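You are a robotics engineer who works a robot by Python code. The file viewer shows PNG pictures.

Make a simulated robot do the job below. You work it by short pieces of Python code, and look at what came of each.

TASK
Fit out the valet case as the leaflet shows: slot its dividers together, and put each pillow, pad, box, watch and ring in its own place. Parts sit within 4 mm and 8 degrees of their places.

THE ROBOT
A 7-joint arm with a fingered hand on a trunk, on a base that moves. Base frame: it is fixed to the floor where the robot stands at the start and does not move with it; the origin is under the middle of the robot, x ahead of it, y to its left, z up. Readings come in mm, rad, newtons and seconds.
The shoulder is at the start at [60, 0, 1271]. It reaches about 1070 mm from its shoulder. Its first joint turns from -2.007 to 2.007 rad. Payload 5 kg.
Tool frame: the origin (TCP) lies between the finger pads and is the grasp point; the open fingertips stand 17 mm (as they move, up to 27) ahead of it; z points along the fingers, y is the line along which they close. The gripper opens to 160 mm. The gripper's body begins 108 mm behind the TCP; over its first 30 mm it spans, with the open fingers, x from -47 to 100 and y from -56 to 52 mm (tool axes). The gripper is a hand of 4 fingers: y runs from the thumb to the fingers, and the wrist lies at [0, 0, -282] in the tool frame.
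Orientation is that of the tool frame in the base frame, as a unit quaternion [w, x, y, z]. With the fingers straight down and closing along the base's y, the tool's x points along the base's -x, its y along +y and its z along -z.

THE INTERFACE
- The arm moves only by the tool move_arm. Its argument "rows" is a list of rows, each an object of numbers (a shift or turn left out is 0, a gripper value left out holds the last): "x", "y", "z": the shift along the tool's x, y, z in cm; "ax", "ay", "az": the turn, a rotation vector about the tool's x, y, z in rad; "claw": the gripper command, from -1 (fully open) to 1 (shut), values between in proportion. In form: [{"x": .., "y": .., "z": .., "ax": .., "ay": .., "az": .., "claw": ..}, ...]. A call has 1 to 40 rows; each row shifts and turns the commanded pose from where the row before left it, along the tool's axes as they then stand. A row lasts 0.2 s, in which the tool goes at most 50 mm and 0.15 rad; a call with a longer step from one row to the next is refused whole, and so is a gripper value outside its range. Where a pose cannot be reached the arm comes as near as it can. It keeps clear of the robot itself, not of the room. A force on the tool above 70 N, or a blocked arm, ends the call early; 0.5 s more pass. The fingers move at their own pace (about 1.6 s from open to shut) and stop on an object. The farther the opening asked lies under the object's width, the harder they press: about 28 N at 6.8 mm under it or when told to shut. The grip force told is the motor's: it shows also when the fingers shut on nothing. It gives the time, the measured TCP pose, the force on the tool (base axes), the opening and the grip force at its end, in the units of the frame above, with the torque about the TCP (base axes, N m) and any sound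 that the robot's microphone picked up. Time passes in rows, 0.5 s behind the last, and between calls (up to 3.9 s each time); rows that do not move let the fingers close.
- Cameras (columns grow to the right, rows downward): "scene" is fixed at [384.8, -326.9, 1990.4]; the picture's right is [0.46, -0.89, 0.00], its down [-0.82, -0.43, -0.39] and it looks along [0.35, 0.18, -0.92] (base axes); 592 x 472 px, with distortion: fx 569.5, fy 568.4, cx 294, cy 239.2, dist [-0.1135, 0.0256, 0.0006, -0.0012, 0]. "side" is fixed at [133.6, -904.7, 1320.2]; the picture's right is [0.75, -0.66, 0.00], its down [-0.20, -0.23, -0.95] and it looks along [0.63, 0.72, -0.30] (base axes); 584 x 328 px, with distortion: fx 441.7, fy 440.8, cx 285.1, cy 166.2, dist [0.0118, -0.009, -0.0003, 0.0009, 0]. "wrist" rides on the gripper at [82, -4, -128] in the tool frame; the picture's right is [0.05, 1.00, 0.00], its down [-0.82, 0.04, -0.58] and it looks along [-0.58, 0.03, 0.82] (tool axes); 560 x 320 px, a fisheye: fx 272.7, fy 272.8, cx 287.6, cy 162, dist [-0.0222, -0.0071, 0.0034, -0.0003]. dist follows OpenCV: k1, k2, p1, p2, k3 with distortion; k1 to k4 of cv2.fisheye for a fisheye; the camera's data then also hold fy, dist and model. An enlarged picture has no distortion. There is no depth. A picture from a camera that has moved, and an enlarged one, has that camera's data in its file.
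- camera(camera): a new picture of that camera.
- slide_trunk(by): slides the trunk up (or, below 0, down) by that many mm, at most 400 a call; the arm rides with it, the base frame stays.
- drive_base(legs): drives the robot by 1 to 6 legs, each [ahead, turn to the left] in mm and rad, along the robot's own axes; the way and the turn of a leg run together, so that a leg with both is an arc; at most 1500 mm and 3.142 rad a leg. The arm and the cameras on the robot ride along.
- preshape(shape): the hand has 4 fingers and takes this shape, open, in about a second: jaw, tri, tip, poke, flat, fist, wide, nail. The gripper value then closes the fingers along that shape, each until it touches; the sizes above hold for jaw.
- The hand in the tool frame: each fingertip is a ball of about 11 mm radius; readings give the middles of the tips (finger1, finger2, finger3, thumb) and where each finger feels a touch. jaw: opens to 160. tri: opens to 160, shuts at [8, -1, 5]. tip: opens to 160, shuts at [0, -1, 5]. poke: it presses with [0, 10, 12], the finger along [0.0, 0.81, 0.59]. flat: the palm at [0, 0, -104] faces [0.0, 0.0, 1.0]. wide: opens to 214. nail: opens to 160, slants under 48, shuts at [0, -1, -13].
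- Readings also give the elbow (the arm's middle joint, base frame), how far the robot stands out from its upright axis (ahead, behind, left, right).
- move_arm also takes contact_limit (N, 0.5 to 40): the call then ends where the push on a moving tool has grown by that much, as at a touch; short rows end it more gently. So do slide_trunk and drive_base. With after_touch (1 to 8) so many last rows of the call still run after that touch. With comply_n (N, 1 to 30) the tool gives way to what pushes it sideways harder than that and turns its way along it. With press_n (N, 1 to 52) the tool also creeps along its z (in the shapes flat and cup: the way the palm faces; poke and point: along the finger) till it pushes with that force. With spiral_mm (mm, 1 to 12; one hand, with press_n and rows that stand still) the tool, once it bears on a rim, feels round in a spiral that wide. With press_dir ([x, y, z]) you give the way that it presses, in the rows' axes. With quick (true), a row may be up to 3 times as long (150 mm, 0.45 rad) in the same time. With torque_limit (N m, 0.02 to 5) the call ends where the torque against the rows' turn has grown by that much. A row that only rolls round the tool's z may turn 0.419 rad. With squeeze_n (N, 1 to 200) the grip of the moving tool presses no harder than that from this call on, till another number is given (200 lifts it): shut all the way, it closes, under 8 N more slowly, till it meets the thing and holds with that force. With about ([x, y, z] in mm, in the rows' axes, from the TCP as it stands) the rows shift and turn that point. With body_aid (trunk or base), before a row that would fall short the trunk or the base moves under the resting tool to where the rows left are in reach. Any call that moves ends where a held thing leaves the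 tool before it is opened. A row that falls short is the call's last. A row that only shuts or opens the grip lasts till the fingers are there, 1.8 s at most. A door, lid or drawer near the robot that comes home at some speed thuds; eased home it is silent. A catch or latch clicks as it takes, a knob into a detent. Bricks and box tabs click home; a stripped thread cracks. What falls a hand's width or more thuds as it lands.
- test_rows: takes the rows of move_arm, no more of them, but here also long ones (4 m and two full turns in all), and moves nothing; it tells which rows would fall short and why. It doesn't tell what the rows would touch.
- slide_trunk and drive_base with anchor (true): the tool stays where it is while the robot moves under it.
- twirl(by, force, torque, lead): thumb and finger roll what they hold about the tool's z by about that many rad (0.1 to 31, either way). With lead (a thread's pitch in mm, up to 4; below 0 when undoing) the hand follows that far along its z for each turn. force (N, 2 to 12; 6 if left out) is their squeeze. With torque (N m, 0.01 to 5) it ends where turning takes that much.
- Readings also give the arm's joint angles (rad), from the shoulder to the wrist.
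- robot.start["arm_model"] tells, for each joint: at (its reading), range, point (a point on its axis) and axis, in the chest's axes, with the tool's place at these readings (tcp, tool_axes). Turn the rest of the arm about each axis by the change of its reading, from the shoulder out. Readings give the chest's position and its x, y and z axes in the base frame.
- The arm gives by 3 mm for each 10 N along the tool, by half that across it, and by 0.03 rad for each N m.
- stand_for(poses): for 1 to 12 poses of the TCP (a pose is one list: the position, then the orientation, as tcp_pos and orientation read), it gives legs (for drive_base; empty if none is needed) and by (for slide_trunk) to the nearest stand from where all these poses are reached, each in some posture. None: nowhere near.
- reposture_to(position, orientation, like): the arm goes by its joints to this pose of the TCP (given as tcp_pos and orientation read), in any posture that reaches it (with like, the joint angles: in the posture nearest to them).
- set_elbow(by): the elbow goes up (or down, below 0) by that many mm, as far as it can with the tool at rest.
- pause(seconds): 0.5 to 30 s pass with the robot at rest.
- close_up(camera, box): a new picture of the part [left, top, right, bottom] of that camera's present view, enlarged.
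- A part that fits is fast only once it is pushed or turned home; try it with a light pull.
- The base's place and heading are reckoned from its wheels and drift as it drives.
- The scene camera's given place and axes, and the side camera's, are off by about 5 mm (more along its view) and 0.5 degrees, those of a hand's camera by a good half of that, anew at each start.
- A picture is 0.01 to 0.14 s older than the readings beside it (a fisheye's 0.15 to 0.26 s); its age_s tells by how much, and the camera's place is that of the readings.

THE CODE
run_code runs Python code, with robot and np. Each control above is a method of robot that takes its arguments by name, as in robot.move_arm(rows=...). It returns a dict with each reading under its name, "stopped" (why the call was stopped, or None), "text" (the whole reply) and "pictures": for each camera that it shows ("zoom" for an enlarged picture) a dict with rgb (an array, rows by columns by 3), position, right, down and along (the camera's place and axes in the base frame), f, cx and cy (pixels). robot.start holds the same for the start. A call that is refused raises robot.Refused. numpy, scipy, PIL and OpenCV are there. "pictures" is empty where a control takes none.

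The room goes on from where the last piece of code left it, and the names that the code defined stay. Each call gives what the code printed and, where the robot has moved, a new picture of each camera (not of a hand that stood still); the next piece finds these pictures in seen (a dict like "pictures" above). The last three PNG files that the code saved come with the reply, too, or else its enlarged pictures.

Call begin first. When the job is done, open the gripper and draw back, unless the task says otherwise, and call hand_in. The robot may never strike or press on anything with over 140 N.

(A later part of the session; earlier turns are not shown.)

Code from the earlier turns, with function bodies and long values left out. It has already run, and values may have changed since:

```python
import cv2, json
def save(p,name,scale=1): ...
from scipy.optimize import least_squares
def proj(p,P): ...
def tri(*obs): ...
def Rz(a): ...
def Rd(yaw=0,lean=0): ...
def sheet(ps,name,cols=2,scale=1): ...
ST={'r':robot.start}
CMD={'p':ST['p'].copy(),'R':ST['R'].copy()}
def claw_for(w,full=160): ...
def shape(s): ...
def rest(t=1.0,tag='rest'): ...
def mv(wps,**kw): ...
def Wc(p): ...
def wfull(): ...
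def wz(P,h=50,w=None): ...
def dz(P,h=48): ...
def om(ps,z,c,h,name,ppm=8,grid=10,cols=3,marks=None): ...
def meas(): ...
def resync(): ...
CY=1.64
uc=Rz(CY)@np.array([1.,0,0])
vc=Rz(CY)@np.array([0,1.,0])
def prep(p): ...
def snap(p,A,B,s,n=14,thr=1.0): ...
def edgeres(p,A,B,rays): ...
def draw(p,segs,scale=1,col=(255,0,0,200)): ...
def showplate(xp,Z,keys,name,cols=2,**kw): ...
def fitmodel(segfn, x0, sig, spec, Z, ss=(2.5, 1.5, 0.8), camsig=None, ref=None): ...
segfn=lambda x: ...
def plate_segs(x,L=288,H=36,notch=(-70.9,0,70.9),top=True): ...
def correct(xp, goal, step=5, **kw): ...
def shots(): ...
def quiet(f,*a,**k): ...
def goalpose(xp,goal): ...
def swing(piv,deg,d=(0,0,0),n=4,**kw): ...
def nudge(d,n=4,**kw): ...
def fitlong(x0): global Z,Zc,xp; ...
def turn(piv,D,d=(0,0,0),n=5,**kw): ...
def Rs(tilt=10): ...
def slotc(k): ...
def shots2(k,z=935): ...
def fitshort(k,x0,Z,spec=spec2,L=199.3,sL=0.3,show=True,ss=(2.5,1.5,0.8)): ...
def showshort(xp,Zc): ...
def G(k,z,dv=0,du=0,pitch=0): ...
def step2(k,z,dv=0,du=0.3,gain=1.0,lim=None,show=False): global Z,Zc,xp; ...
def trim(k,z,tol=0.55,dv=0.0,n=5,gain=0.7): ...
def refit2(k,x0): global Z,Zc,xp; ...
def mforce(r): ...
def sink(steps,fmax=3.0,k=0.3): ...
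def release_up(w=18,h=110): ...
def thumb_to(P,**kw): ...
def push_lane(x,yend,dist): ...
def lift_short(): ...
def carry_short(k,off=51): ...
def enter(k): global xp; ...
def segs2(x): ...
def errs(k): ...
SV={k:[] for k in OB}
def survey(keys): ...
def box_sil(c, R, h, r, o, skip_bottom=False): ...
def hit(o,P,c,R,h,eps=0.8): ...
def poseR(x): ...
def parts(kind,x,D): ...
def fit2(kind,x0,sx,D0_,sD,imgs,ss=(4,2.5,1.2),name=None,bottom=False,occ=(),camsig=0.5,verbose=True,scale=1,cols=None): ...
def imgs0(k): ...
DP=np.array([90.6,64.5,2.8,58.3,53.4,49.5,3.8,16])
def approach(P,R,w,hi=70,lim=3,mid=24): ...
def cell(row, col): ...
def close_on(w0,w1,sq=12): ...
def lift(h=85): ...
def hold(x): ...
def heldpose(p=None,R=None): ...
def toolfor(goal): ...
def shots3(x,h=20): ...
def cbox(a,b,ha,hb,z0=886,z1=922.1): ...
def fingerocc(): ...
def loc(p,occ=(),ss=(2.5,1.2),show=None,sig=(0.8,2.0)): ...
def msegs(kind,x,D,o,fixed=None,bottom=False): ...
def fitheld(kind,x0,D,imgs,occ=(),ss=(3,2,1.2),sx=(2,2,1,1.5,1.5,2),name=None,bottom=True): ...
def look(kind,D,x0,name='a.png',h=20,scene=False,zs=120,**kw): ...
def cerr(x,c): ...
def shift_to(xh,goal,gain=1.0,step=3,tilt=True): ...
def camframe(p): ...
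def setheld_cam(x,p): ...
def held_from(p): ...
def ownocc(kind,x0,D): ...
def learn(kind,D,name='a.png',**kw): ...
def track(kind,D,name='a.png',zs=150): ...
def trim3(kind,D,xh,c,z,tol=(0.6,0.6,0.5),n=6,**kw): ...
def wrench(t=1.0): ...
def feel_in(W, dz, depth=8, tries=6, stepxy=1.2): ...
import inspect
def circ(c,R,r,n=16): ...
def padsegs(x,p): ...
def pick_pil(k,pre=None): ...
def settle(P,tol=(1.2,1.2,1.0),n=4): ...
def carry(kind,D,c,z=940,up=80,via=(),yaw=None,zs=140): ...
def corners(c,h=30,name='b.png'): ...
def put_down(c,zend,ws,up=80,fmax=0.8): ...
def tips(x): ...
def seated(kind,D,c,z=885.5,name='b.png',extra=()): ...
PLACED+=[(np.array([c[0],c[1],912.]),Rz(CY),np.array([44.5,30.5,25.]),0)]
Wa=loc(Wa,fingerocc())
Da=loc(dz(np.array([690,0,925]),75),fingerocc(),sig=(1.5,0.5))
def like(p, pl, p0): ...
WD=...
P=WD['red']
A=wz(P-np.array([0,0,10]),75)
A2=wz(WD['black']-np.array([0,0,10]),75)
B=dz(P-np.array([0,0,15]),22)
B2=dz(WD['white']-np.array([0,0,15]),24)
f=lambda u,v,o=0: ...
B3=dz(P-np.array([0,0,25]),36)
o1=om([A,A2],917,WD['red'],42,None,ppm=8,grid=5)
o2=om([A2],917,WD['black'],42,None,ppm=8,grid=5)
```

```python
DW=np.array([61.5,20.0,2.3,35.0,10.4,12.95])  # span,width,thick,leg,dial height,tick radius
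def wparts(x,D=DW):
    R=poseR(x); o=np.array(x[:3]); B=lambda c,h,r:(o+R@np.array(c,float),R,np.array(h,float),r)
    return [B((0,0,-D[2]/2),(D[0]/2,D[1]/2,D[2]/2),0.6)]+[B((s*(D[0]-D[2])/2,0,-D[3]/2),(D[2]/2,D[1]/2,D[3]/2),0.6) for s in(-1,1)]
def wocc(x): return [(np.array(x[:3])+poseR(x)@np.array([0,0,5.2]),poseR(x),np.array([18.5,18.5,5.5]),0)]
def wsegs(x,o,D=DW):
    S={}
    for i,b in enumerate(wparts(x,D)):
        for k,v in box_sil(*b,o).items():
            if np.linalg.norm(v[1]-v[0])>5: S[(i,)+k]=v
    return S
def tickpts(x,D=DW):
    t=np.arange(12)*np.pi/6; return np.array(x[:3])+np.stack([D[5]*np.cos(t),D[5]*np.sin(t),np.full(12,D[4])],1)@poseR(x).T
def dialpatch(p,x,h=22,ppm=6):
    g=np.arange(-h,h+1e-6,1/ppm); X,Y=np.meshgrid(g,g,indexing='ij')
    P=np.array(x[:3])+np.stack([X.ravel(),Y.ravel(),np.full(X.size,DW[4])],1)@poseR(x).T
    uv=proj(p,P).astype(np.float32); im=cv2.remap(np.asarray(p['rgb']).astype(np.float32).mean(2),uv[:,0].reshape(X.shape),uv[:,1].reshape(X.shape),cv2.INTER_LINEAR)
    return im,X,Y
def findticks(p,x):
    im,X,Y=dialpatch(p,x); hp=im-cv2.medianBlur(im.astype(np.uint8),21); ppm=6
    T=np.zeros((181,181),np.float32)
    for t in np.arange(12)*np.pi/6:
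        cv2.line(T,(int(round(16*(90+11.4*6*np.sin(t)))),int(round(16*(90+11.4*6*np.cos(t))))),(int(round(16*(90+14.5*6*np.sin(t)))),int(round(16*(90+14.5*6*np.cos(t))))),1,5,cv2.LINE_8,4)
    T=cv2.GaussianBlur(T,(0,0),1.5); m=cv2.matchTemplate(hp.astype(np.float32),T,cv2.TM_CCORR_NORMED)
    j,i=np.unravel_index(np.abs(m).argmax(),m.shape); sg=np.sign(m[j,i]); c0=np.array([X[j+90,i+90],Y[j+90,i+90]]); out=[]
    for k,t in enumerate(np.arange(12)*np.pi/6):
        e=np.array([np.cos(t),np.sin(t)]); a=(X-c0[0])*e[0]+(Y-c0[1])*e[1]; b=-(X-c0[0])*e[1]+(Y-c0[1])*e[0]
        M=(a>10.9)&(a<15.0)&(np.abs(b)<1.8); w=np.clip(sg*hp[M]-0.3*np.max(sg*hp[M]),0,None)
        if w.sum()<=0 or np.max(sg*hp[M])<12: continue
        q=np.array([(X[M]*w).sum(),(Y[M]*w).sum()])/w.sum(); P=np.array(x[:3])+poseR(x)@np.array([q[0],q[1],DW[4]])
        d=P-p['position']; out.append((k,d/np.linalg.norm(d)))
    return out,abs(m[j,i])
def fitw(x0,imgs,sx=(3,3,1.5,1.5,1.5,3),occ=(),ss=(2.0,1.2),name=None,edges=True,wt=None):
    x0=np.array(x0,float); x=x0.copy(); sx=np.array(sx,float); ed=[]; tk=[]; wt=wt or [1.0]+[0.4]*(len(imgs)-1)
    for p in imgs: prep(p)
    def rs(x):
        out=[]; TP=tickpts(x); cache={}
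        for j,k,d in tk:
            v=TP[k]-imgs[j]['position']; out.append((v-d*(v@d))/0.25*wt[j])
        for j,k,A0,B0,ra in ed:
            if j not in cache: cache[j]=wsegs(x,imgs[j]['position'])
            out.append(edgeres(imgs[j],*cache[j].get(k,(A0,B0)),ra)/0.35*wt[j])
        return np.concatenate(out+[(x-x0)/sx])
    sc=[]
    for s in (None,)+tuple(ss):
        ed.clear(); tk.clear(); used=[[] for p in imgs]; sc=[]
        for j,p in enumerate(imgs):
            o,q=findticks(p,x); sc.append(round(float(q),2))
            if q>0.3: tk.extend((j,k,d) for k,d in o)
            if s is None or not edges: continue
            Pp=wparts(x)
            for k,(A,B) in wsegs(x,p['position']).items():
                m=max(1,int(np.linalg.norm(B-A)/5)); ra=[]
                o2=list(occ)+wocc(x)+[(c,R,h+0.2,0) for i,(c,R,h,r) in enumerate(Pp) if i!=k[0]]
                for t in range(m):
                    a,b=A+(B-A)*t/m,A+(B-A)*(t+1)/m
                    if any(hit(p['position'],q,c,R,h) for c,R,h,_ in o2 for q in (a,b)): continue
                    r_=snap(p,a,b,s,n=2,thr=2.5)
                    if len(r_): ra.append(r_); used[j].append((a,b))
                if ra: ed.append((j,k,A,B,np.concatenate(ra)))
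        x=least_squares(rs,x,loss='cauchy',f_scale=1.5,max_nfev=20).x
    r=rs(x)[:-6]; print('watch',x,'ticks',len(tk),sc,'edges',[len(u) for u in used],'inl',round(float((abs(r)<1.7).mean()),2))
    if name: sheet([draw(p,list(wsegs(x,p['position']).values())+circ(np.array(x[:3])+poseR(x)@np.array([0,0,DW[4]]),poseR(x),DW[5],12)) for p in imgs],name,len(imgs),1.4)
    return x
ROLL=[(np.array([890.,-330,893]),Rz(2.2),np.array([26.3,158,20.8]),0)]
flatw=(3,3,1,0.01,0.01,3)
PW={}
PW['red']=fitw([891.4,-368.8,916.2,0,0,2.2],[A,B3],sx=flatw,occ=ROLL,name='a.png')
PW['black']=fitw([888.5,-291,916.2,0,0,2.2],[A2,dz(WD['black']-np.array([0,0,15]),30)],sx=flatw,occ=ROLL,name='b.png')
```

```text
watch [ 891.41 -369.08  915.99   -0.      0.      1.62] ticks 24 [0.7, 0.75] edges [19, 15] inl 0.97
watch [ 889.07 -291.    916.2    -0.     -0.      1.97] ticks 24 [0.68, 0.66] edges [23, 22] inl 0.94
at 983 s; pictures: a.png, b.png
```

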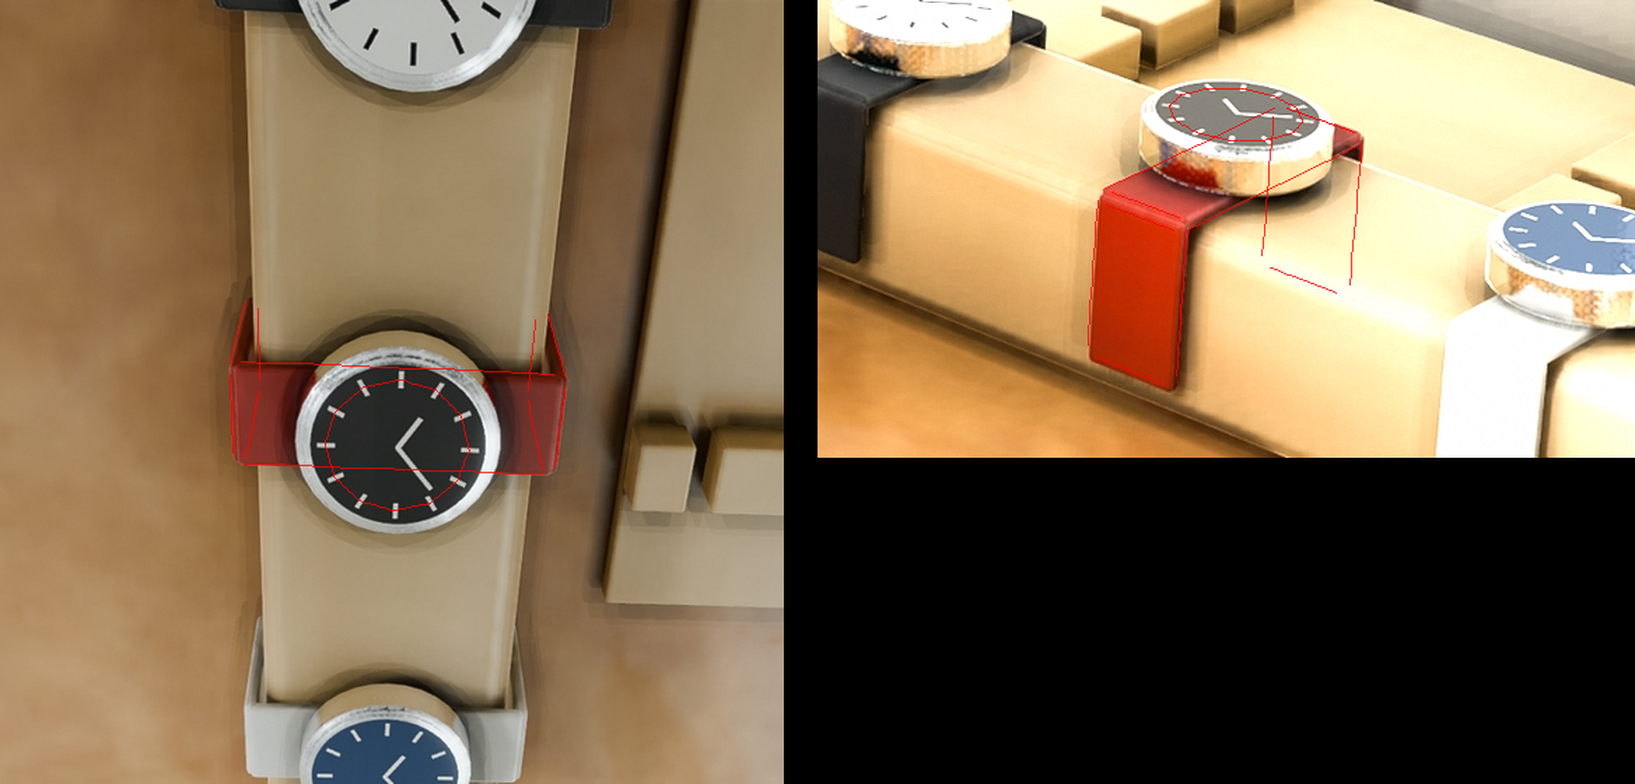

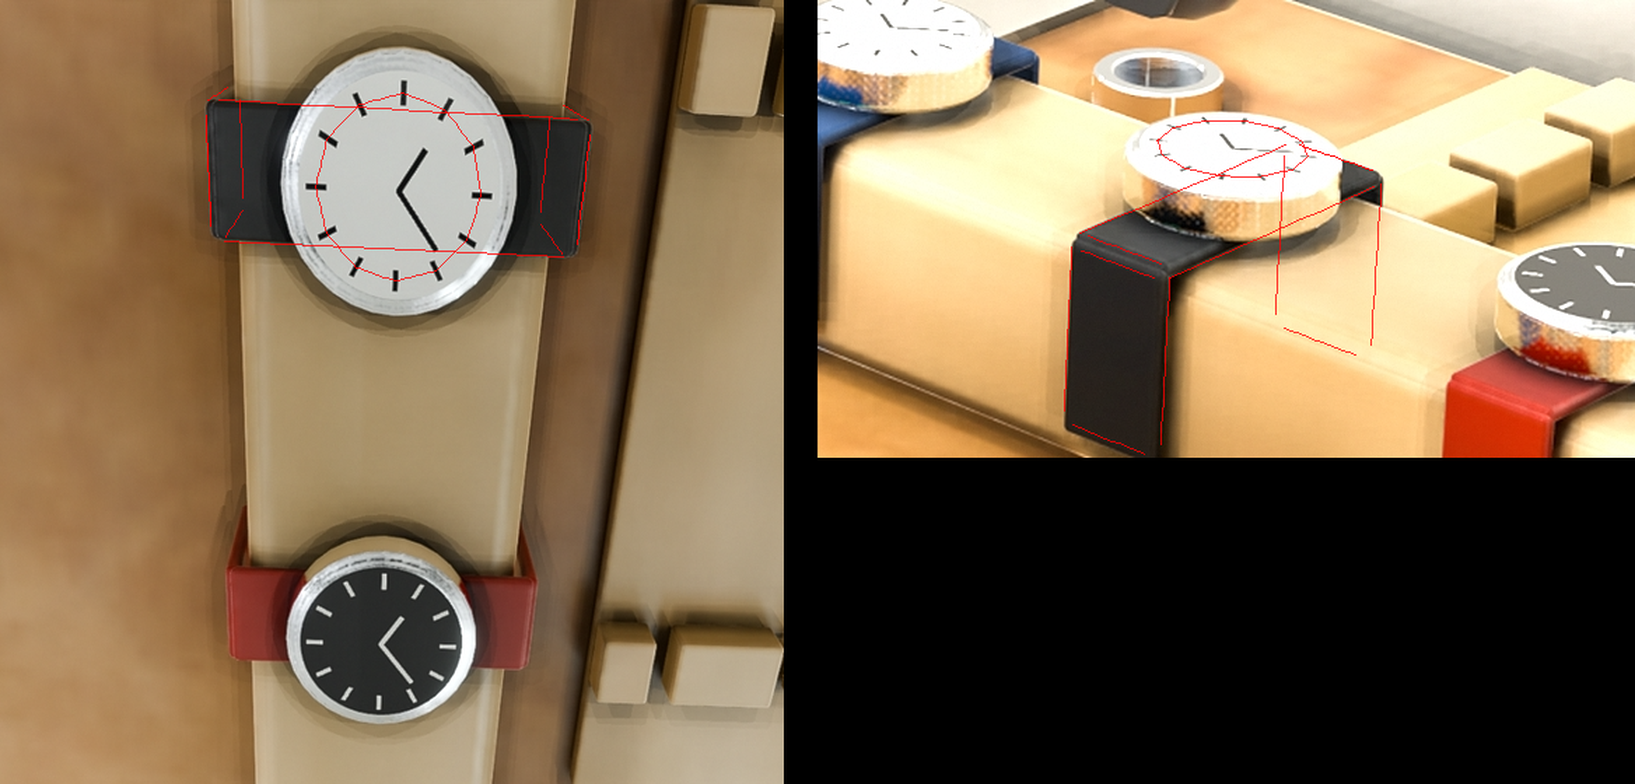

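```python
def fingerocc():
    tp,tR=ST['mp'],ST['mR']; out=[]
    for i,f in enumerate(ST['r']['fingertips']):
        f=np.array(f); s=-1 if i==3 else 1
        if f[1]>112: bx=((f,(12,13,13)),(np.array([f[0],105,-32]),(13,18,16)),(np.array([f[0],82,-58]),(13,20,18)),(np.array([f[0],55,-85]),(13,20,20)))
        else: bx=((f,(12,12,12)),(f+np.array([0,s*12,-16]),(14,16,14)),(np.array([f[0],s*(38+abs(f[1])*0.62)-s*8,-36]),(14,18,14)),(np.array([f[0],s*(42+abs(f[1])*0.55),-55]),(15,18,16)),(np.array([f[0],s*(40+abs(f[1])*0.25),-85]),(14,18,22)))
        for c_,h in bx: out.append((tp+tR@c_,tR,np.array(h,float),0))
    return out
def straddle_w(k):
    x=PW[k]; Rg=Rz(x[5])@Rd(-90,1.5); P=(x[0]+0.6,x[1],916.2)
    approach(P,Rg,76,hi=60,mid=22); settle(P,tol=(1.0,0.8,0.8)); tips(x)
    I=[wz(x[:3]+np.array([0,0,0]),90),dz(x[:3]-np.array([0,0,5]),34)]
    x1=fitw(x,I[:1],sx=(3,3,0.3,0.01,0.01,3),occ=ROLL+fingerocc()); tips(x1)
    sheet(I,'a.png',2,1.4); return x1
x=straddle_w('red')
```

```text
at p [ 891.1 -372.2  977.2] err [-0.91 -3.12  1.  ] rot [-0.42 -0.21  0.08] F [-0.3  0.   0.4] M [-0.04  0.   -0.01] w 75.9 g 0.1 stop None
     ['mean force: [0.08, -0.14, 0.27]']
resync [ 891.48 -372.56  977.05] e [-0.52 -3.48  0.85] [-0.4  -0.16 -0.05]
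at p [ 893.3 -366.5  939.1] err [1.29 2.58 0.9 ] rot [-0.02  0.04  0.01] F [-0.1 -0.7 -0.1] M [ 0.02  0.03 -0.01] w 76.0 g 0.2 stop None
     ['mean force: [0.12, 0.3, -0.12]']
resync [ 892.69 -366.38  937.94] e [ 0.68  2.69 -0.26] [ 0.04  0.11 -0.01]
rest p [ 892.  -367.3  916.7] err [-0.01  1.78  0.5 ] rot [-0.02  0.04  0.01] F [ 0.   0.5 -0.2] M [-0.01 -0.01  0.01] w 76.0 g 0.1 stop None
     ['mean force: [-0.19, -0.02, 0.07]']
resync [ 892.38 -368.25  916.89] e [0.37 0.83 0.69] [ 0.    0.05 -0.02]
settled [ 891.06 -368.79  916.4 ] e [-0.95  0.29  0.2 ]
[array([121.9,  30.5,  16.7]), array([47.4,  0.4, -5.6]), array([121.3, -29.8,  15.9]), array([-51.1,   0.4,  -4.7])]
watch [ 891.26 -369.57  915.95   -0.      0.      1.87] ticks 12 [0.67] edges [14] inl 0.98
[array([122.2,  30.4,  16.8]), array([47.6,  0.7, -5.6]), array([121.3, -29.9,  15.9]), array([-51. ,   1.1,  -4.7])]
at 993 s; pictures: scene, wrist, side, a.png
```

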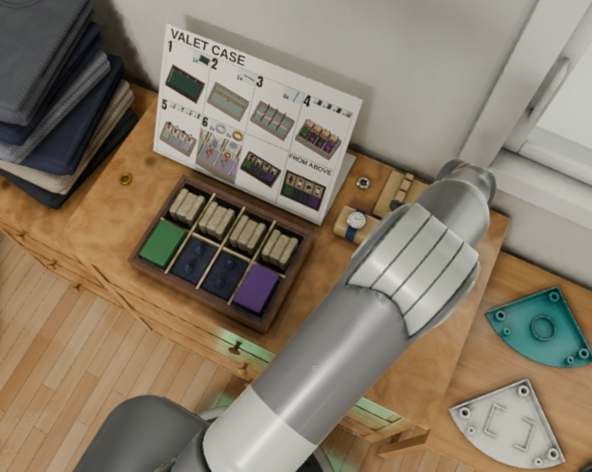

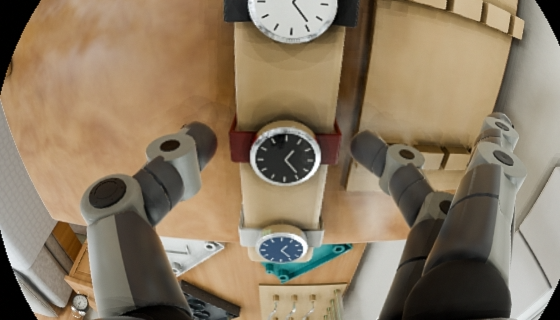

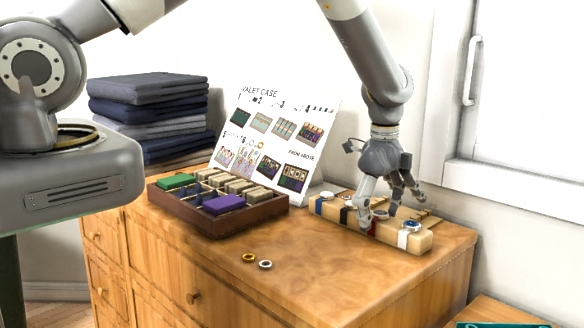

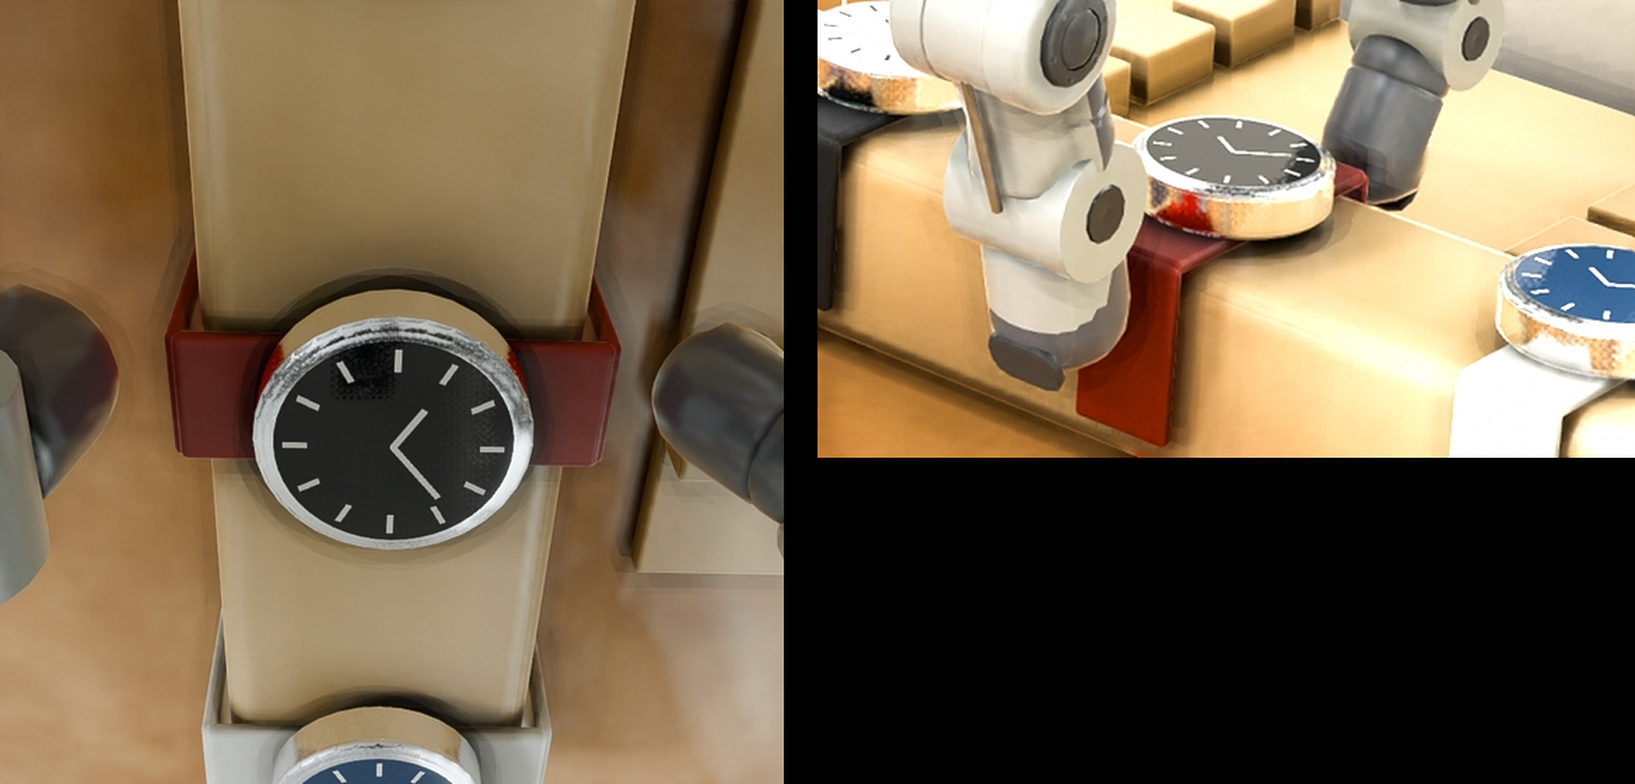

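```python
def centre_tips(x,zt=-5.0,tol=(0.9,0.9,0.9)):
    for i in range(4):
        F=ST['r']['fingertips']; m=(np.array([0,F[1][1],F[1][2]])+np.array([0,F[3][1],F[3][2]]))/2
        e=np.array(x[:3])+np.array([0,0,zt])-(ST['mp']+ST['mR']@m)
        if np.all(np.abs(e)<tol): break
        quiet(nudge,e*0.85,n=3); quiet(rest,0.6); meas()
    print('tip err',-e)
centre_tips(x)
close_on(66,56,sq=9); meas()
x2=fitw(x,[wz(x[:3],90)],sx=(3,3,0.3,0.5,0.5,3),occ=ROLL+fingerocc()); hold(x2)
p0=CMD['p'].copy(); r=mv([(p0+np.array([0,0,12]),None,3)],contact_limit=3); meas()
xh=heldpose(); I=[wz(xh[:3],90),dz(xh[:3]-np.array([0,0,10]),34)]
print(xh); xh=fitw(xh,I,occ=ROLL+fingerocc(),name='a.png')
```

```text
tip err [-0.73  0.09 -0.51]
grip p [ 891.9 -369.5  916.4] err [-0.6   0.81 -0.11] rot [-0.03 -0.01  0.03] F [ 0.1  0.2 -0.1] M [0.01 0.01 0.  ] w 65.6 g 0.1 stop None
     ['mean force: [-0.26, 0.12, 0.18]', "joints allow a turn about the tool's z of: [4.538, -2.967]"]
grip p [ 892.9 -369.5  916.8] err [0.4  0.81 0.29] rot [-0.03 -0.01  0.03] F [-1.3 -0.6 -0.5] M [-0.01 -0.01 -0.02] w 57.3 g 5.5 stop None
     ['mean force: [-0.15, -0.03, 0.26]', 'touch: [-, [-0.2, 31.5, 6.4], -, [-0.5, -31.1, 3.8]]', "joints allow a turn about the tool's z of: [4.538, -2.967]"]
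[[30.0, 103.2, 0.4], [0.8, 38.9, 5.8], [-29.6, 96.6, 3.2], [-0.4, -42.2, 4.2]]
watch [ 892.13 -369.37  916.04   -0.21    0.08    1.93] ticks 12 [0.67] edges [2] inl 1.0
at p [ 892.7 -369.5  927.8] err [ 0.2   0.81 -0.71] rot [-0.03 -0.01  0.03] F [-0.7 -0.4  0. ] M [-0.01  0.02 -0.02] w 57.4 g 6.4 stop None
     ['mean force: [-0.1, -0.03, -0.54]', 'touch: [-, [0.8, 29.8, 6.0], -, [-0.1, -31.3, 4.5]]']
[ 892.53 -369.87  926.42   -0.23    0.05    1.89]
watch [ 892.56 -369.43  927.11   -0.85    0.04    1.68] ticks 23 [0.65, 0.59] edges [4, 6] inl 0.98
at 1000 s; pictures: scene, wrist, side, a.png
```

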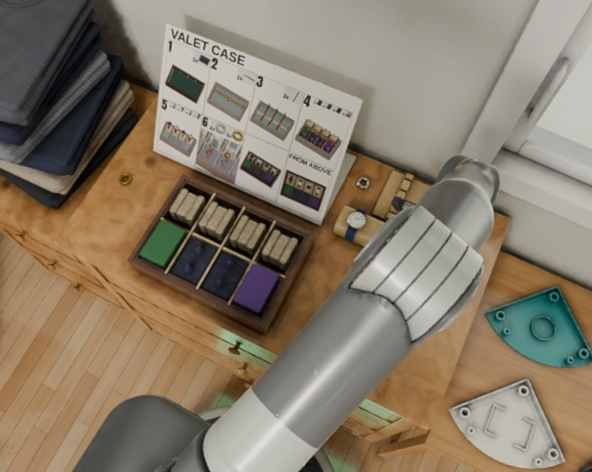

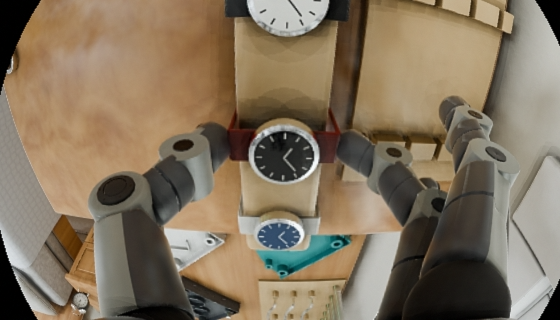

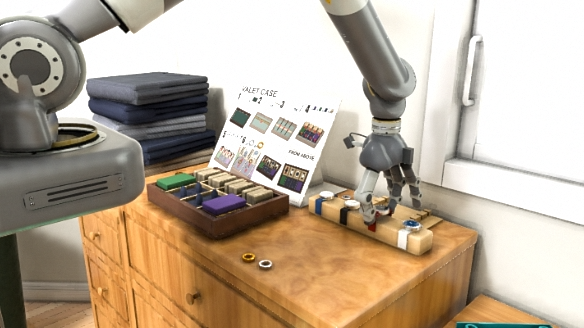

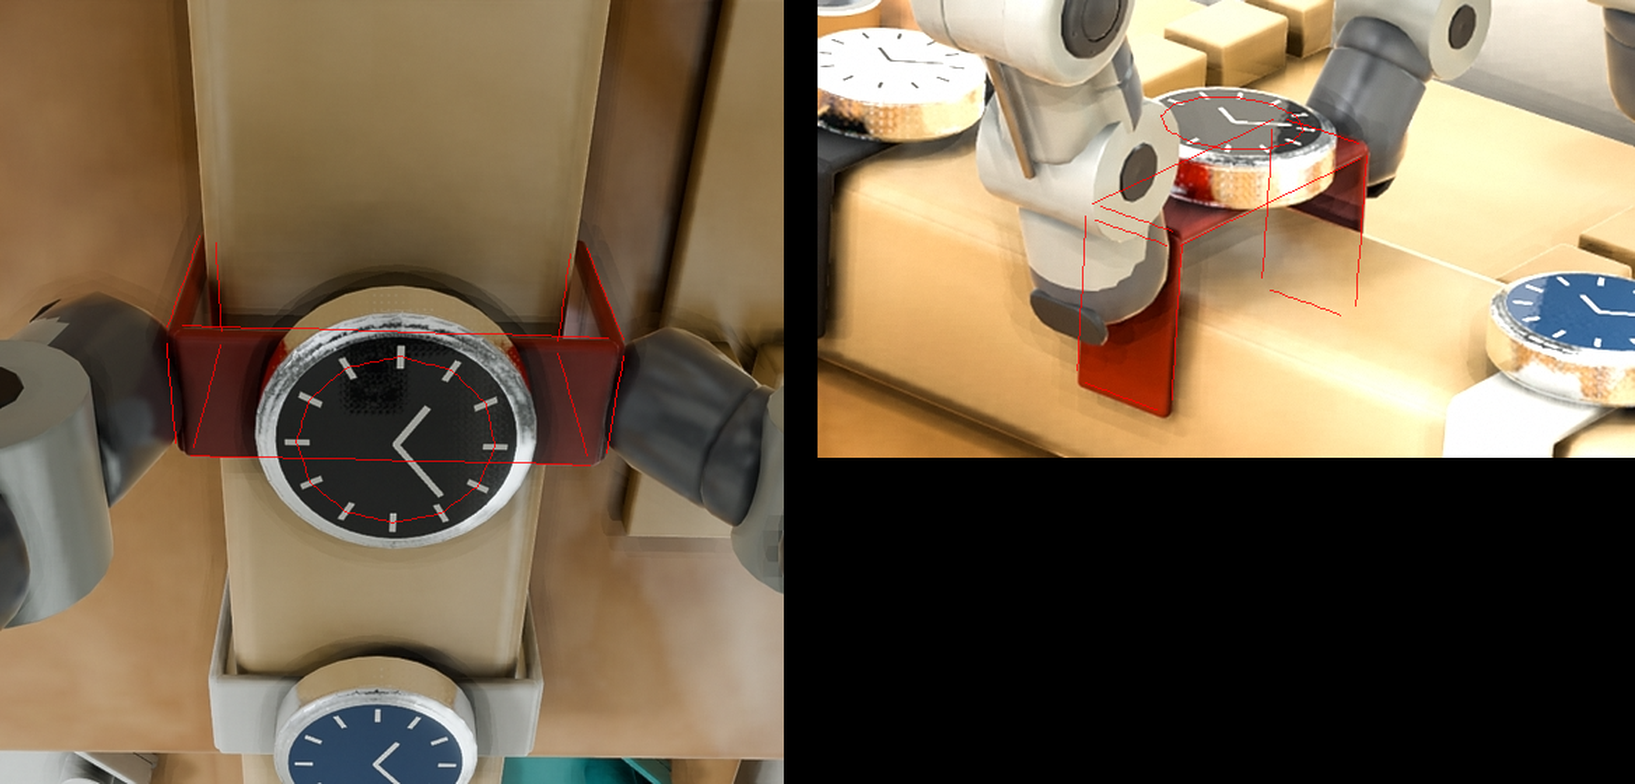

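```python
hold(xh)
p0=CMD['p'].copy(); r=mv([(p0+np.array([0,0,28]),None,4)],contact_limit=3)
r=mv([(p0+np.array([0,0,80]),None,15)]); print(r['fingertips'])
PIL={}; PL0=list(PLACED); segs=[]
for i in range(4):
    cc=cell(1,i); PLACED[:]=[b for b in PL0 if np.linalg.norm((b[0]-cc)[:2])>10]
    PIL[i]=fitheld('pil',[cc[0],cc[1],887,0,0,CY],DP,[Wa,Da],(),ss=(2,1.5,1),sx=(1,1,0.02,0.01,0.01,1),bottom=False); print(cerr(PIL[i],cc))
    segs+=[v for k,v in msegs('pil',PIL[i],DP,Wa['position'])[0].items() if k[0]>0]
PLACED[:]=PL0
save(draw(Wa,segs)[190:350],'a.png',3)
```

```text
at p [ 892.7 -368.3  956.4] err [ 0.2   2.01 -0.11] rot [-0.03 -0.01  0.03] F [0.5 0.  0.2] M [0.02 0.   0.  ] w 57.0 g 4.1 stop None
     ['mean force: [-0.08, 0.13, -0.47]', 'touch: [-, [-0.3, 30.7, 5.9], -, [0.1, -30.8, 4.6]]']
at p [ 893.5 -368.8 1009.7] err [1.   1.51 1.19] rot [-0.03 -0.01  0.03] F [-0.5 -0.7  0.3] M [ 0.01 -0.01  0.02] w 57.1 g 4.2 stop None
     ['mean force: [0.11, -0.04, -0.43]', 'touch: [-, [0.3, 31.5, 5.8], -, [-0.6, -31.0, 4.6]]']
[[30.2, 102.8, 1.4], [0.5, 39.8, 7.4], [-29.9, 102.2, 1.4], [-0.4, -42.2, 4.2]]
pil held [748.79 109.1  887.    -0.    -0.     2.52] n [28, 18] inl 0.98
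[-0.88 -0.97  0.88]
pil held [751.2   38.96 887.01  -0.    -0.     0.88] n [50, 20] inl 0.71
[-0.48 -0.24 -0.76]
pil held [754.48 -30.95 887.     0.     0.     1.48] n [56, 20] inl 0.89
[ 0.8   0.68 -0.16]
pil held [ 756.84 -103.12  887.      0.     -0.      1.16] n [30, 22] inl 1.0
[ 1.1  -0.63 -0.48]
at 1005 s; pictures: scene, wrist, side, a.png
```

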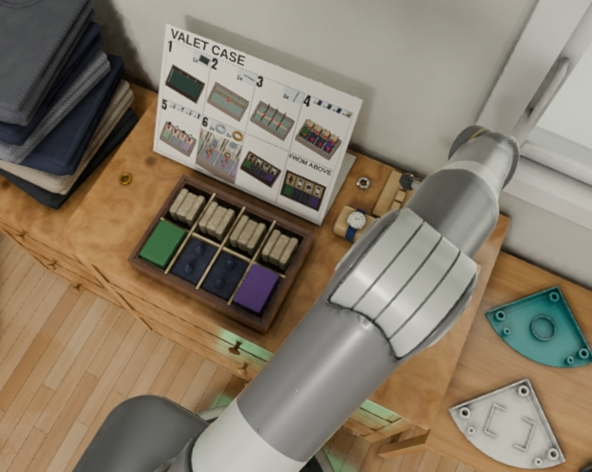

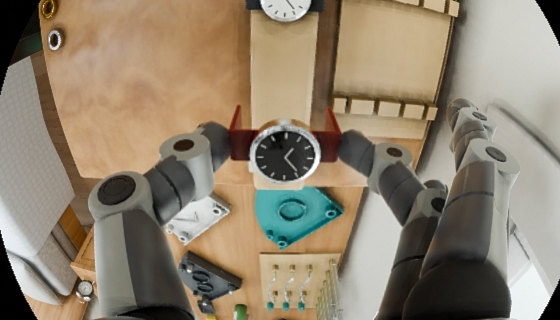

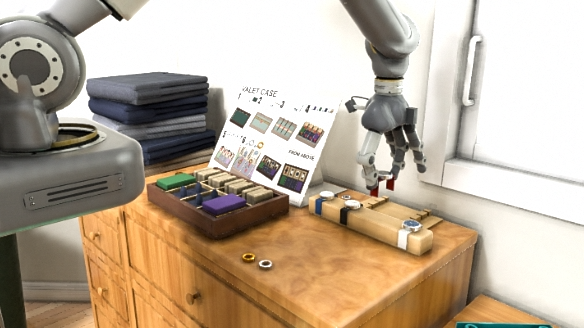

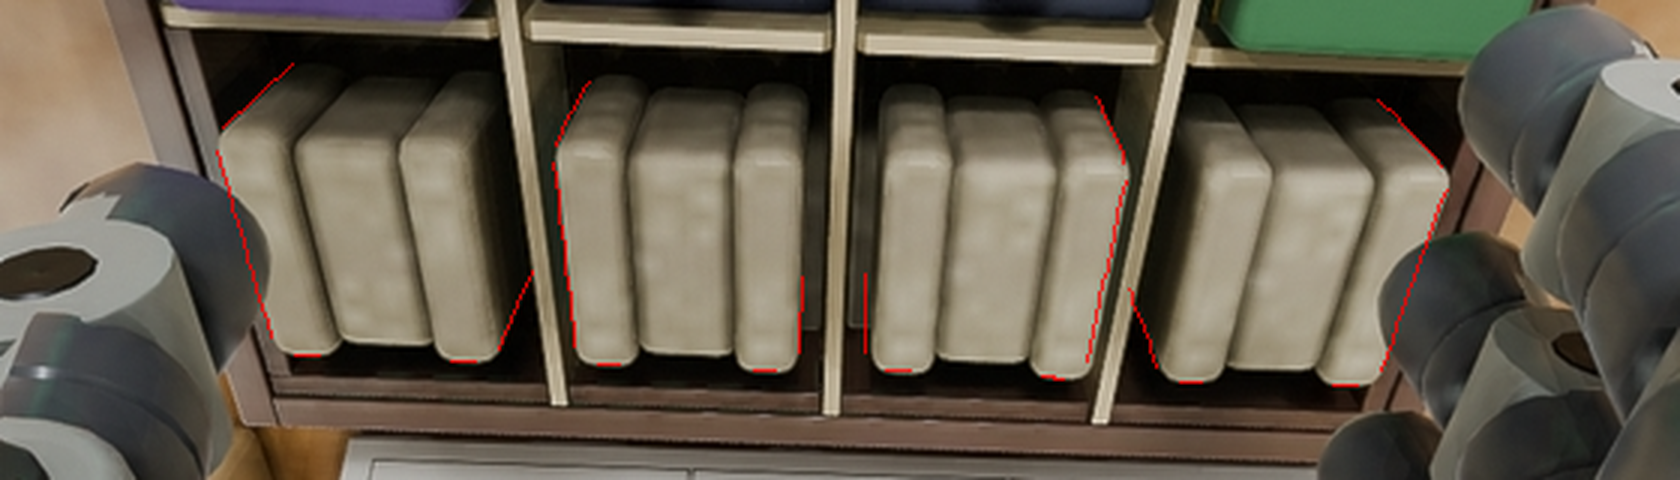

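```python
def wlook(x0=None,name='a.png',side=True):
    meas(); x0=heldpose() if x0 is None else x0; fo=fingerocc(); own=wocc(x0)+[(c_,R,h+2,0) for c_,R,h,_ in wparts(x0)]
    w0=wz(x0[:3]-np.array([0,0,25]),150); wl=loc(w0,fo+own); w=like(wz(x0[:3]-np.array([0,0,15]),85),wl,w0); I=[w]
    if side:
        d0=dz(x0[:3]-np.array([0,0,35]),55); dl=loc(d0,fo+own,sig=(1.5,0.5)); I.append(like(dz(x0[:3]-np.array([0,0,20]),30),dl,d0))
    x=fitw(x0,I,occ=fo+PLACED,name=name); setheld_cam(x,w); return x
def wtrack(name=None):
    meas(); w=Wc(ST['w']); x0=held_from(w); fo=fingerocc(); own=wocc(x0)+[(c_,R,h+2,0) for c_,R,h,_ in wparts(x0)]
    wl=quiet(loc,wz(x0[:3]-np.array([0,0,25]),150),fo+own); return held_from(wl)
def perr(x,g): d=np.array(x[:3])-np.array(g[:3]); return np.array([d@uc,d@vc,x[5]-g[5]])
def carry_w(i):
    g=PIL[i]; p0=CMD['p'].copy(); pt,Rt=toolfor([g[0],g[1],982,0,0,g[5]])
    mv([(np.array([pt[0]+5,min(p0[1]+50,-215),1010]),Rt,25),(np.array([pt[0],pt[1],1005]),Rt,25),(pt,Rt,8)]); resync()
    x=wlook(); print('err',perr(x,g)); return x
xh=carry_w(0)
```

```text
at p [748.3 109.2 982.4] err [-0.84  0.68  0.03] rot [ 0.33 -0.26  0.02] F [-0.8 -0.3  0.9] M [-0.02 -0.01 -0.02] w 57.1 g 5.2 stop None
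     ['mean force: [0.18, 0.13, -0.51]', 'touch: [-, [0.0, 31.5, 6.5], -, [-0.5, -30.8, 4.9]]']
resync [748.53 108.8  981.74] e [-0.61  0.29 -0.63] [ 0.28 -0.17 -0.  ]
loc [-0.41 -0.5  -0.58 -1.51 -1.22  1.44] n 94 inl 0.74
loc [ 1.7   0.46 -0.28 -0.26  0.21  0.05] n 57 inl 0.95
watch [748.59 109.5  981.32  -0.25   0.26   2.69] ticks 24 [0.63, 0.62] edges [9, 16] inl 0.93
err [-0.19  0.41  0.17]
at 1012 s; pictures: scene, wrist, side, a.png
```

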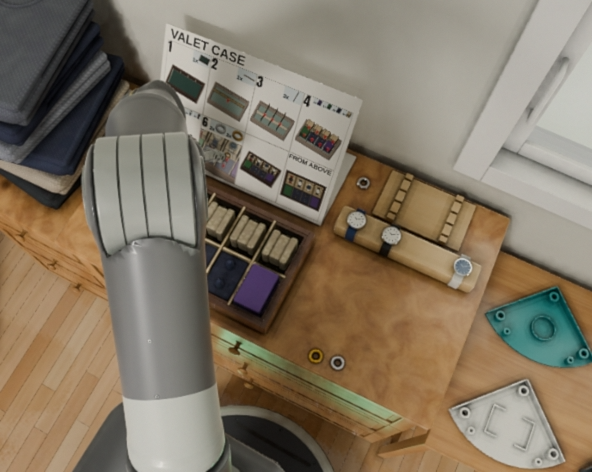

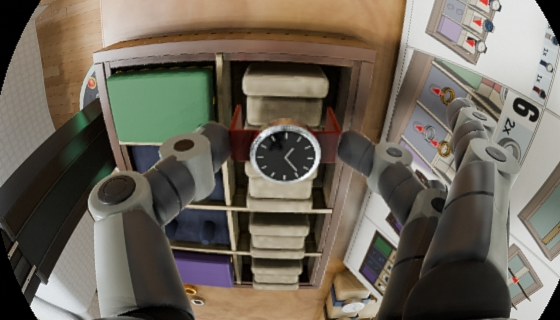

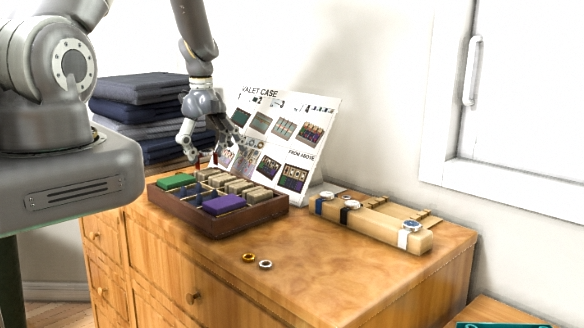

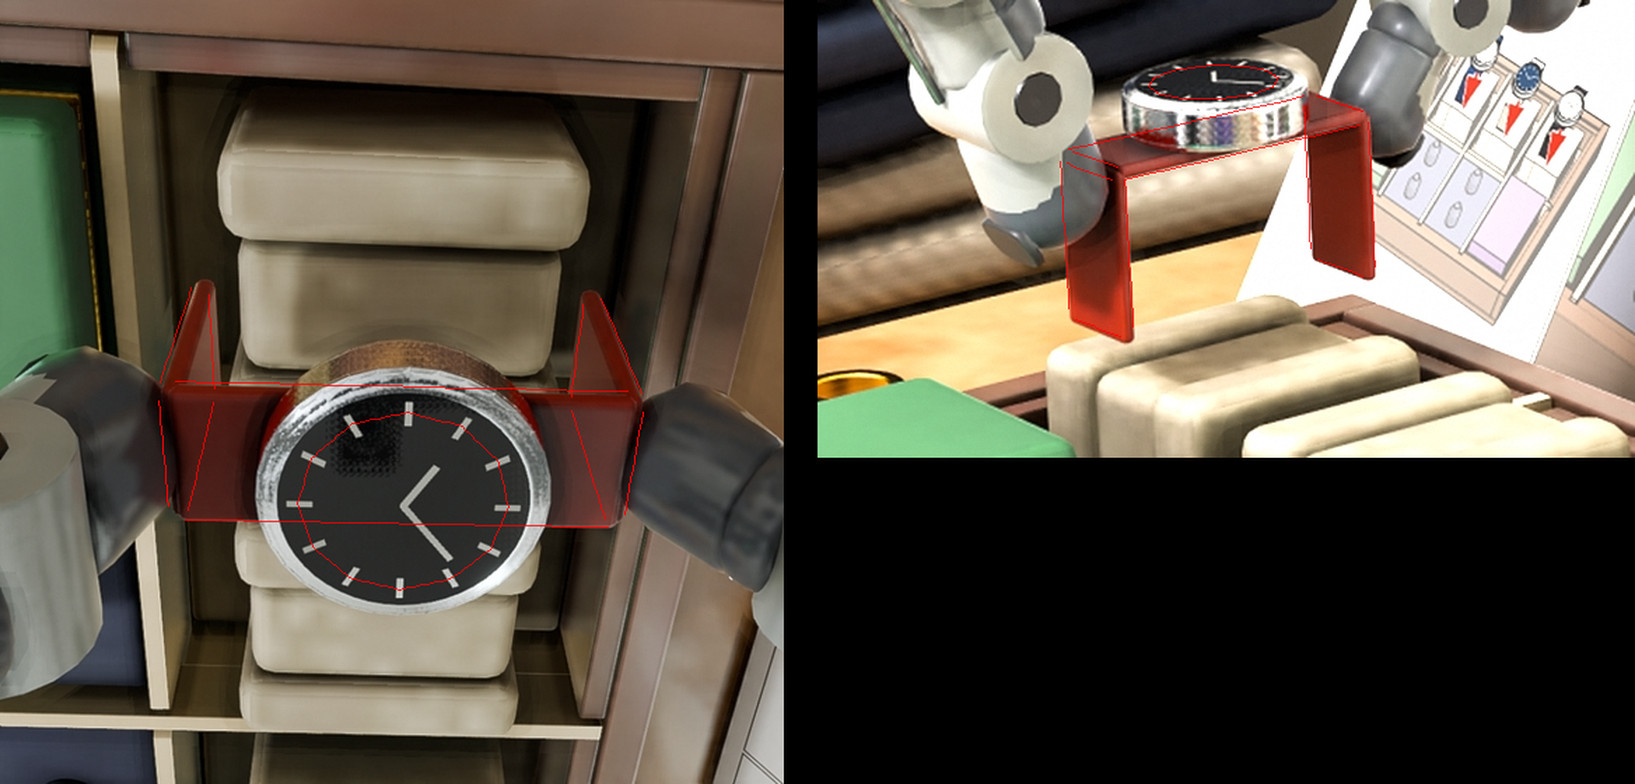

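```python
def wgo(g,z,tol=0.7,n=4):
    for i in range(n):
        x=wtrack(); e=np.array([g[0],g[1],z])-x[:3]
        if abs(e[0])<tol and abs(e[1])<tol and abs(e[2])<1.3: break
        d=e*np.array([0.8,0.8,1]); quiet(nudge,d,n=max(3,int(abs(d[2])/2))); quiet(rest,0.6)
    else: x=wtrack()
    print('at',perr(x,g),'z',round(x[2],1),'tilt',x[3:5],'F',mforce(ST['r'])); return x
g=PIL[0]; x=wgo(g,974)
ok=sink([2,2,2,2,2,3],fmax=0.2); print(ok)
x=wlook(); print(perr(x,g))
```

```text
at [ 0.41 -0.3   0.14] z 974.7 tilt [-0.23 -0.08] F [-0.04  0.13 -0.75]
sink 2 [749.8 110.5 972.8] F [ 0.    0.19 -0.06] M [0.0, 0.0, 0.03] None
sink 4 [750.2 110.1 972.8] F [-0.01  0.13 -0.61] M [0.01, -0.01, 0.0] None
sink 6 [749.1 110.3 971.9] F [ 0.1   0.04 -0.07] M [-0.01, 0.01, -0.02] None
sink 8 [749.5 110.  968.9] F [ 0.15  0.14 -0.48] M [-0.03, 0.01, 0.02] None
sink 10 [749.7 111.5 966.7] F [-0.15 -0.03 -0.35] M [0.0, 0.01, 0.0] None
sink 13 [750.  110.  964.2] F [-0.21  0.28 -0.8 ] M [0.0, 0.0, 0.02] None
True
loc [-0.45 -5.57 -0.26  5.85  0.1  -0.94] n 85 inl 0.91
loc [ 1.75  0.65 -0.27 -0.33  0.16  0.04] n 59 inl 0.95
watch [749.   107.18 964.28   1.59   1.94   2.1 ] ticks 24 [0.63, 0.39] edges [5, 14] inl 0.86
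[ 0.16 -1.92 -0.42]
at 1023 s; pictures: scene, wrist, side, a.png
```

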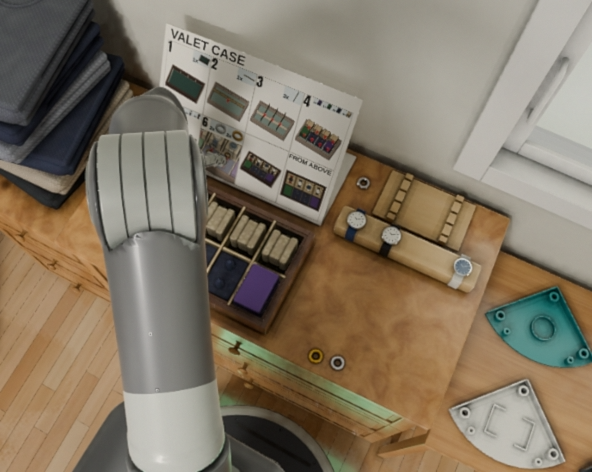

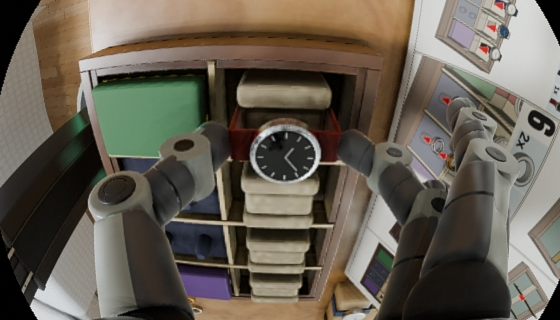

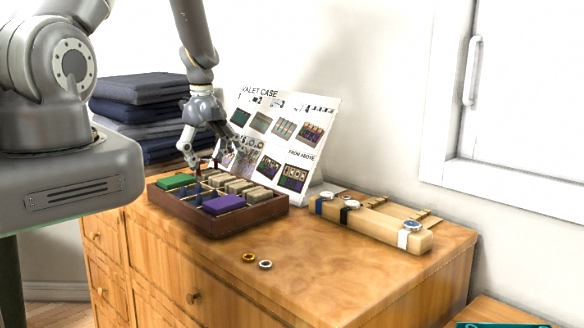

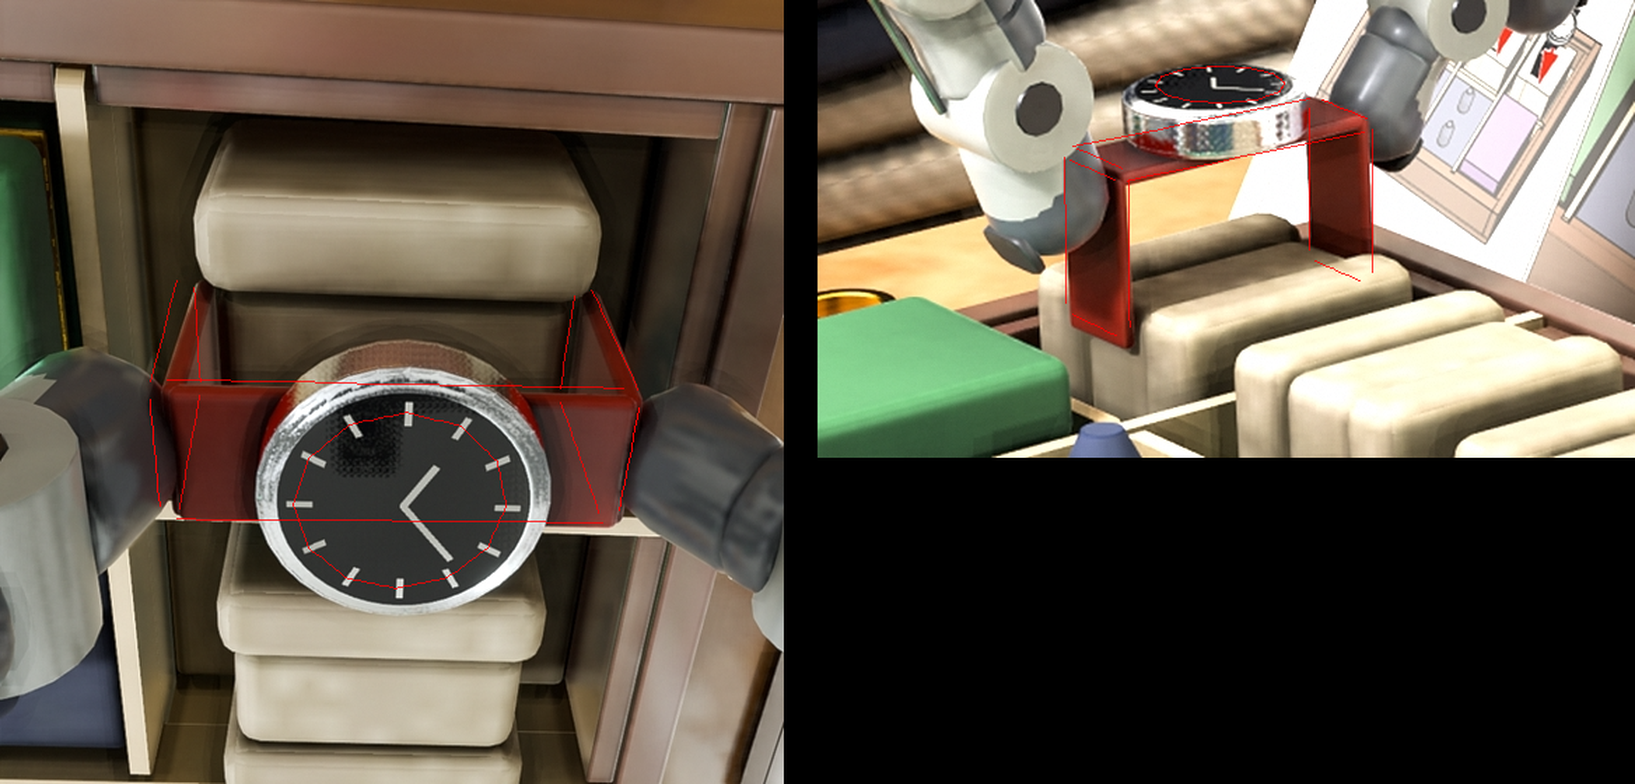

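```python
meas(); x=heldpose(); print(x,perr(x,g))
nudge((-0.8,-1.0,-3),n=3); rest(0.5)
for s in [4,3,3,2,1.5,1.5]:
    if not sink([s],fmax=0.25): break
    if ST['p'][2]<946.5: break
print(ST['r'].get('touch'))
meas(); x=heldpose(); print(x,perr(x,g)); sheet([wz(x[:3]-np.array([0,0,5]),85),dz(x[:3]-np.array([15,0,10]),26)],'a.png',2,1.4)
```

```text
[749.81 110.21 963.33   0.28  -0.34   2.59] [1.06 1.09 0.07]
nudge p [747.2 110.3 960.9] err [0.08 2.27 1.52] rot [ 0.05 -0.09  0.03] F [ 0.6 -0.7 -0.5] M [0.   0.   0.03] w 57.1 g 5.0 stop None
     ['touch: [-, [-0.4, 30.9, 5.7], -, [-0.4, -30.7, 5.0]]', "joints allow a turn about the tool's z of: [3.84, -4.014]"]
rest p [747.4 110.3 960.6] err [0.28 2.27 1.22] rot [ 0.05 -0.09  0.03] F [ 0.1 -0.3 -0.3] M [-0.01 -0.02 -0.04] w 57.1 g 4.5 stop None
     ['mean force: [0.26, 0.24, -0.48]', 'touch: [-, [-0.2, 31.0, 6.3], -, [0.2, -30.9, 5.5]]']
sink 4 [749.7 108.6 957.5] F [-0.1  -0.02 -0.5 ] M [-0.03, 0.01, 0.01] None
sink 3 [749.5 108.7 953.8] F [ 0.07  0.02 -0.25] M [0.0, -0.02, 0.02] None
sink 3 [748.8 109.9 949.4] F [ 0.04  0.16 -0.41] M [0.0, -0.01, 0.0] None
sink 2 [749.8 110.4 949.7] F [ 0.27  0.17 -0.52] M [0.01, -0.02, 0.01] None
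sink 1.5 [749.2 109.7 948. ] F [-0.05  0.06 -0.62] M [0.02, -0.01, -0.04] None
sink 1.5 [749.6 109.6 945.8] F [ 0.02  0.11 -0.33] M [0.01, -0.01, -0.01] None
[None, [0.2, 31.5, 5.8], None, [0.1, -30.6, 5.1]]
[748.96 109.83 945.48   0.26  -0.25   2.58] [0.19 0.73 0.06]
at 1032 s; pictures: scene, wrist, side, a.png
```

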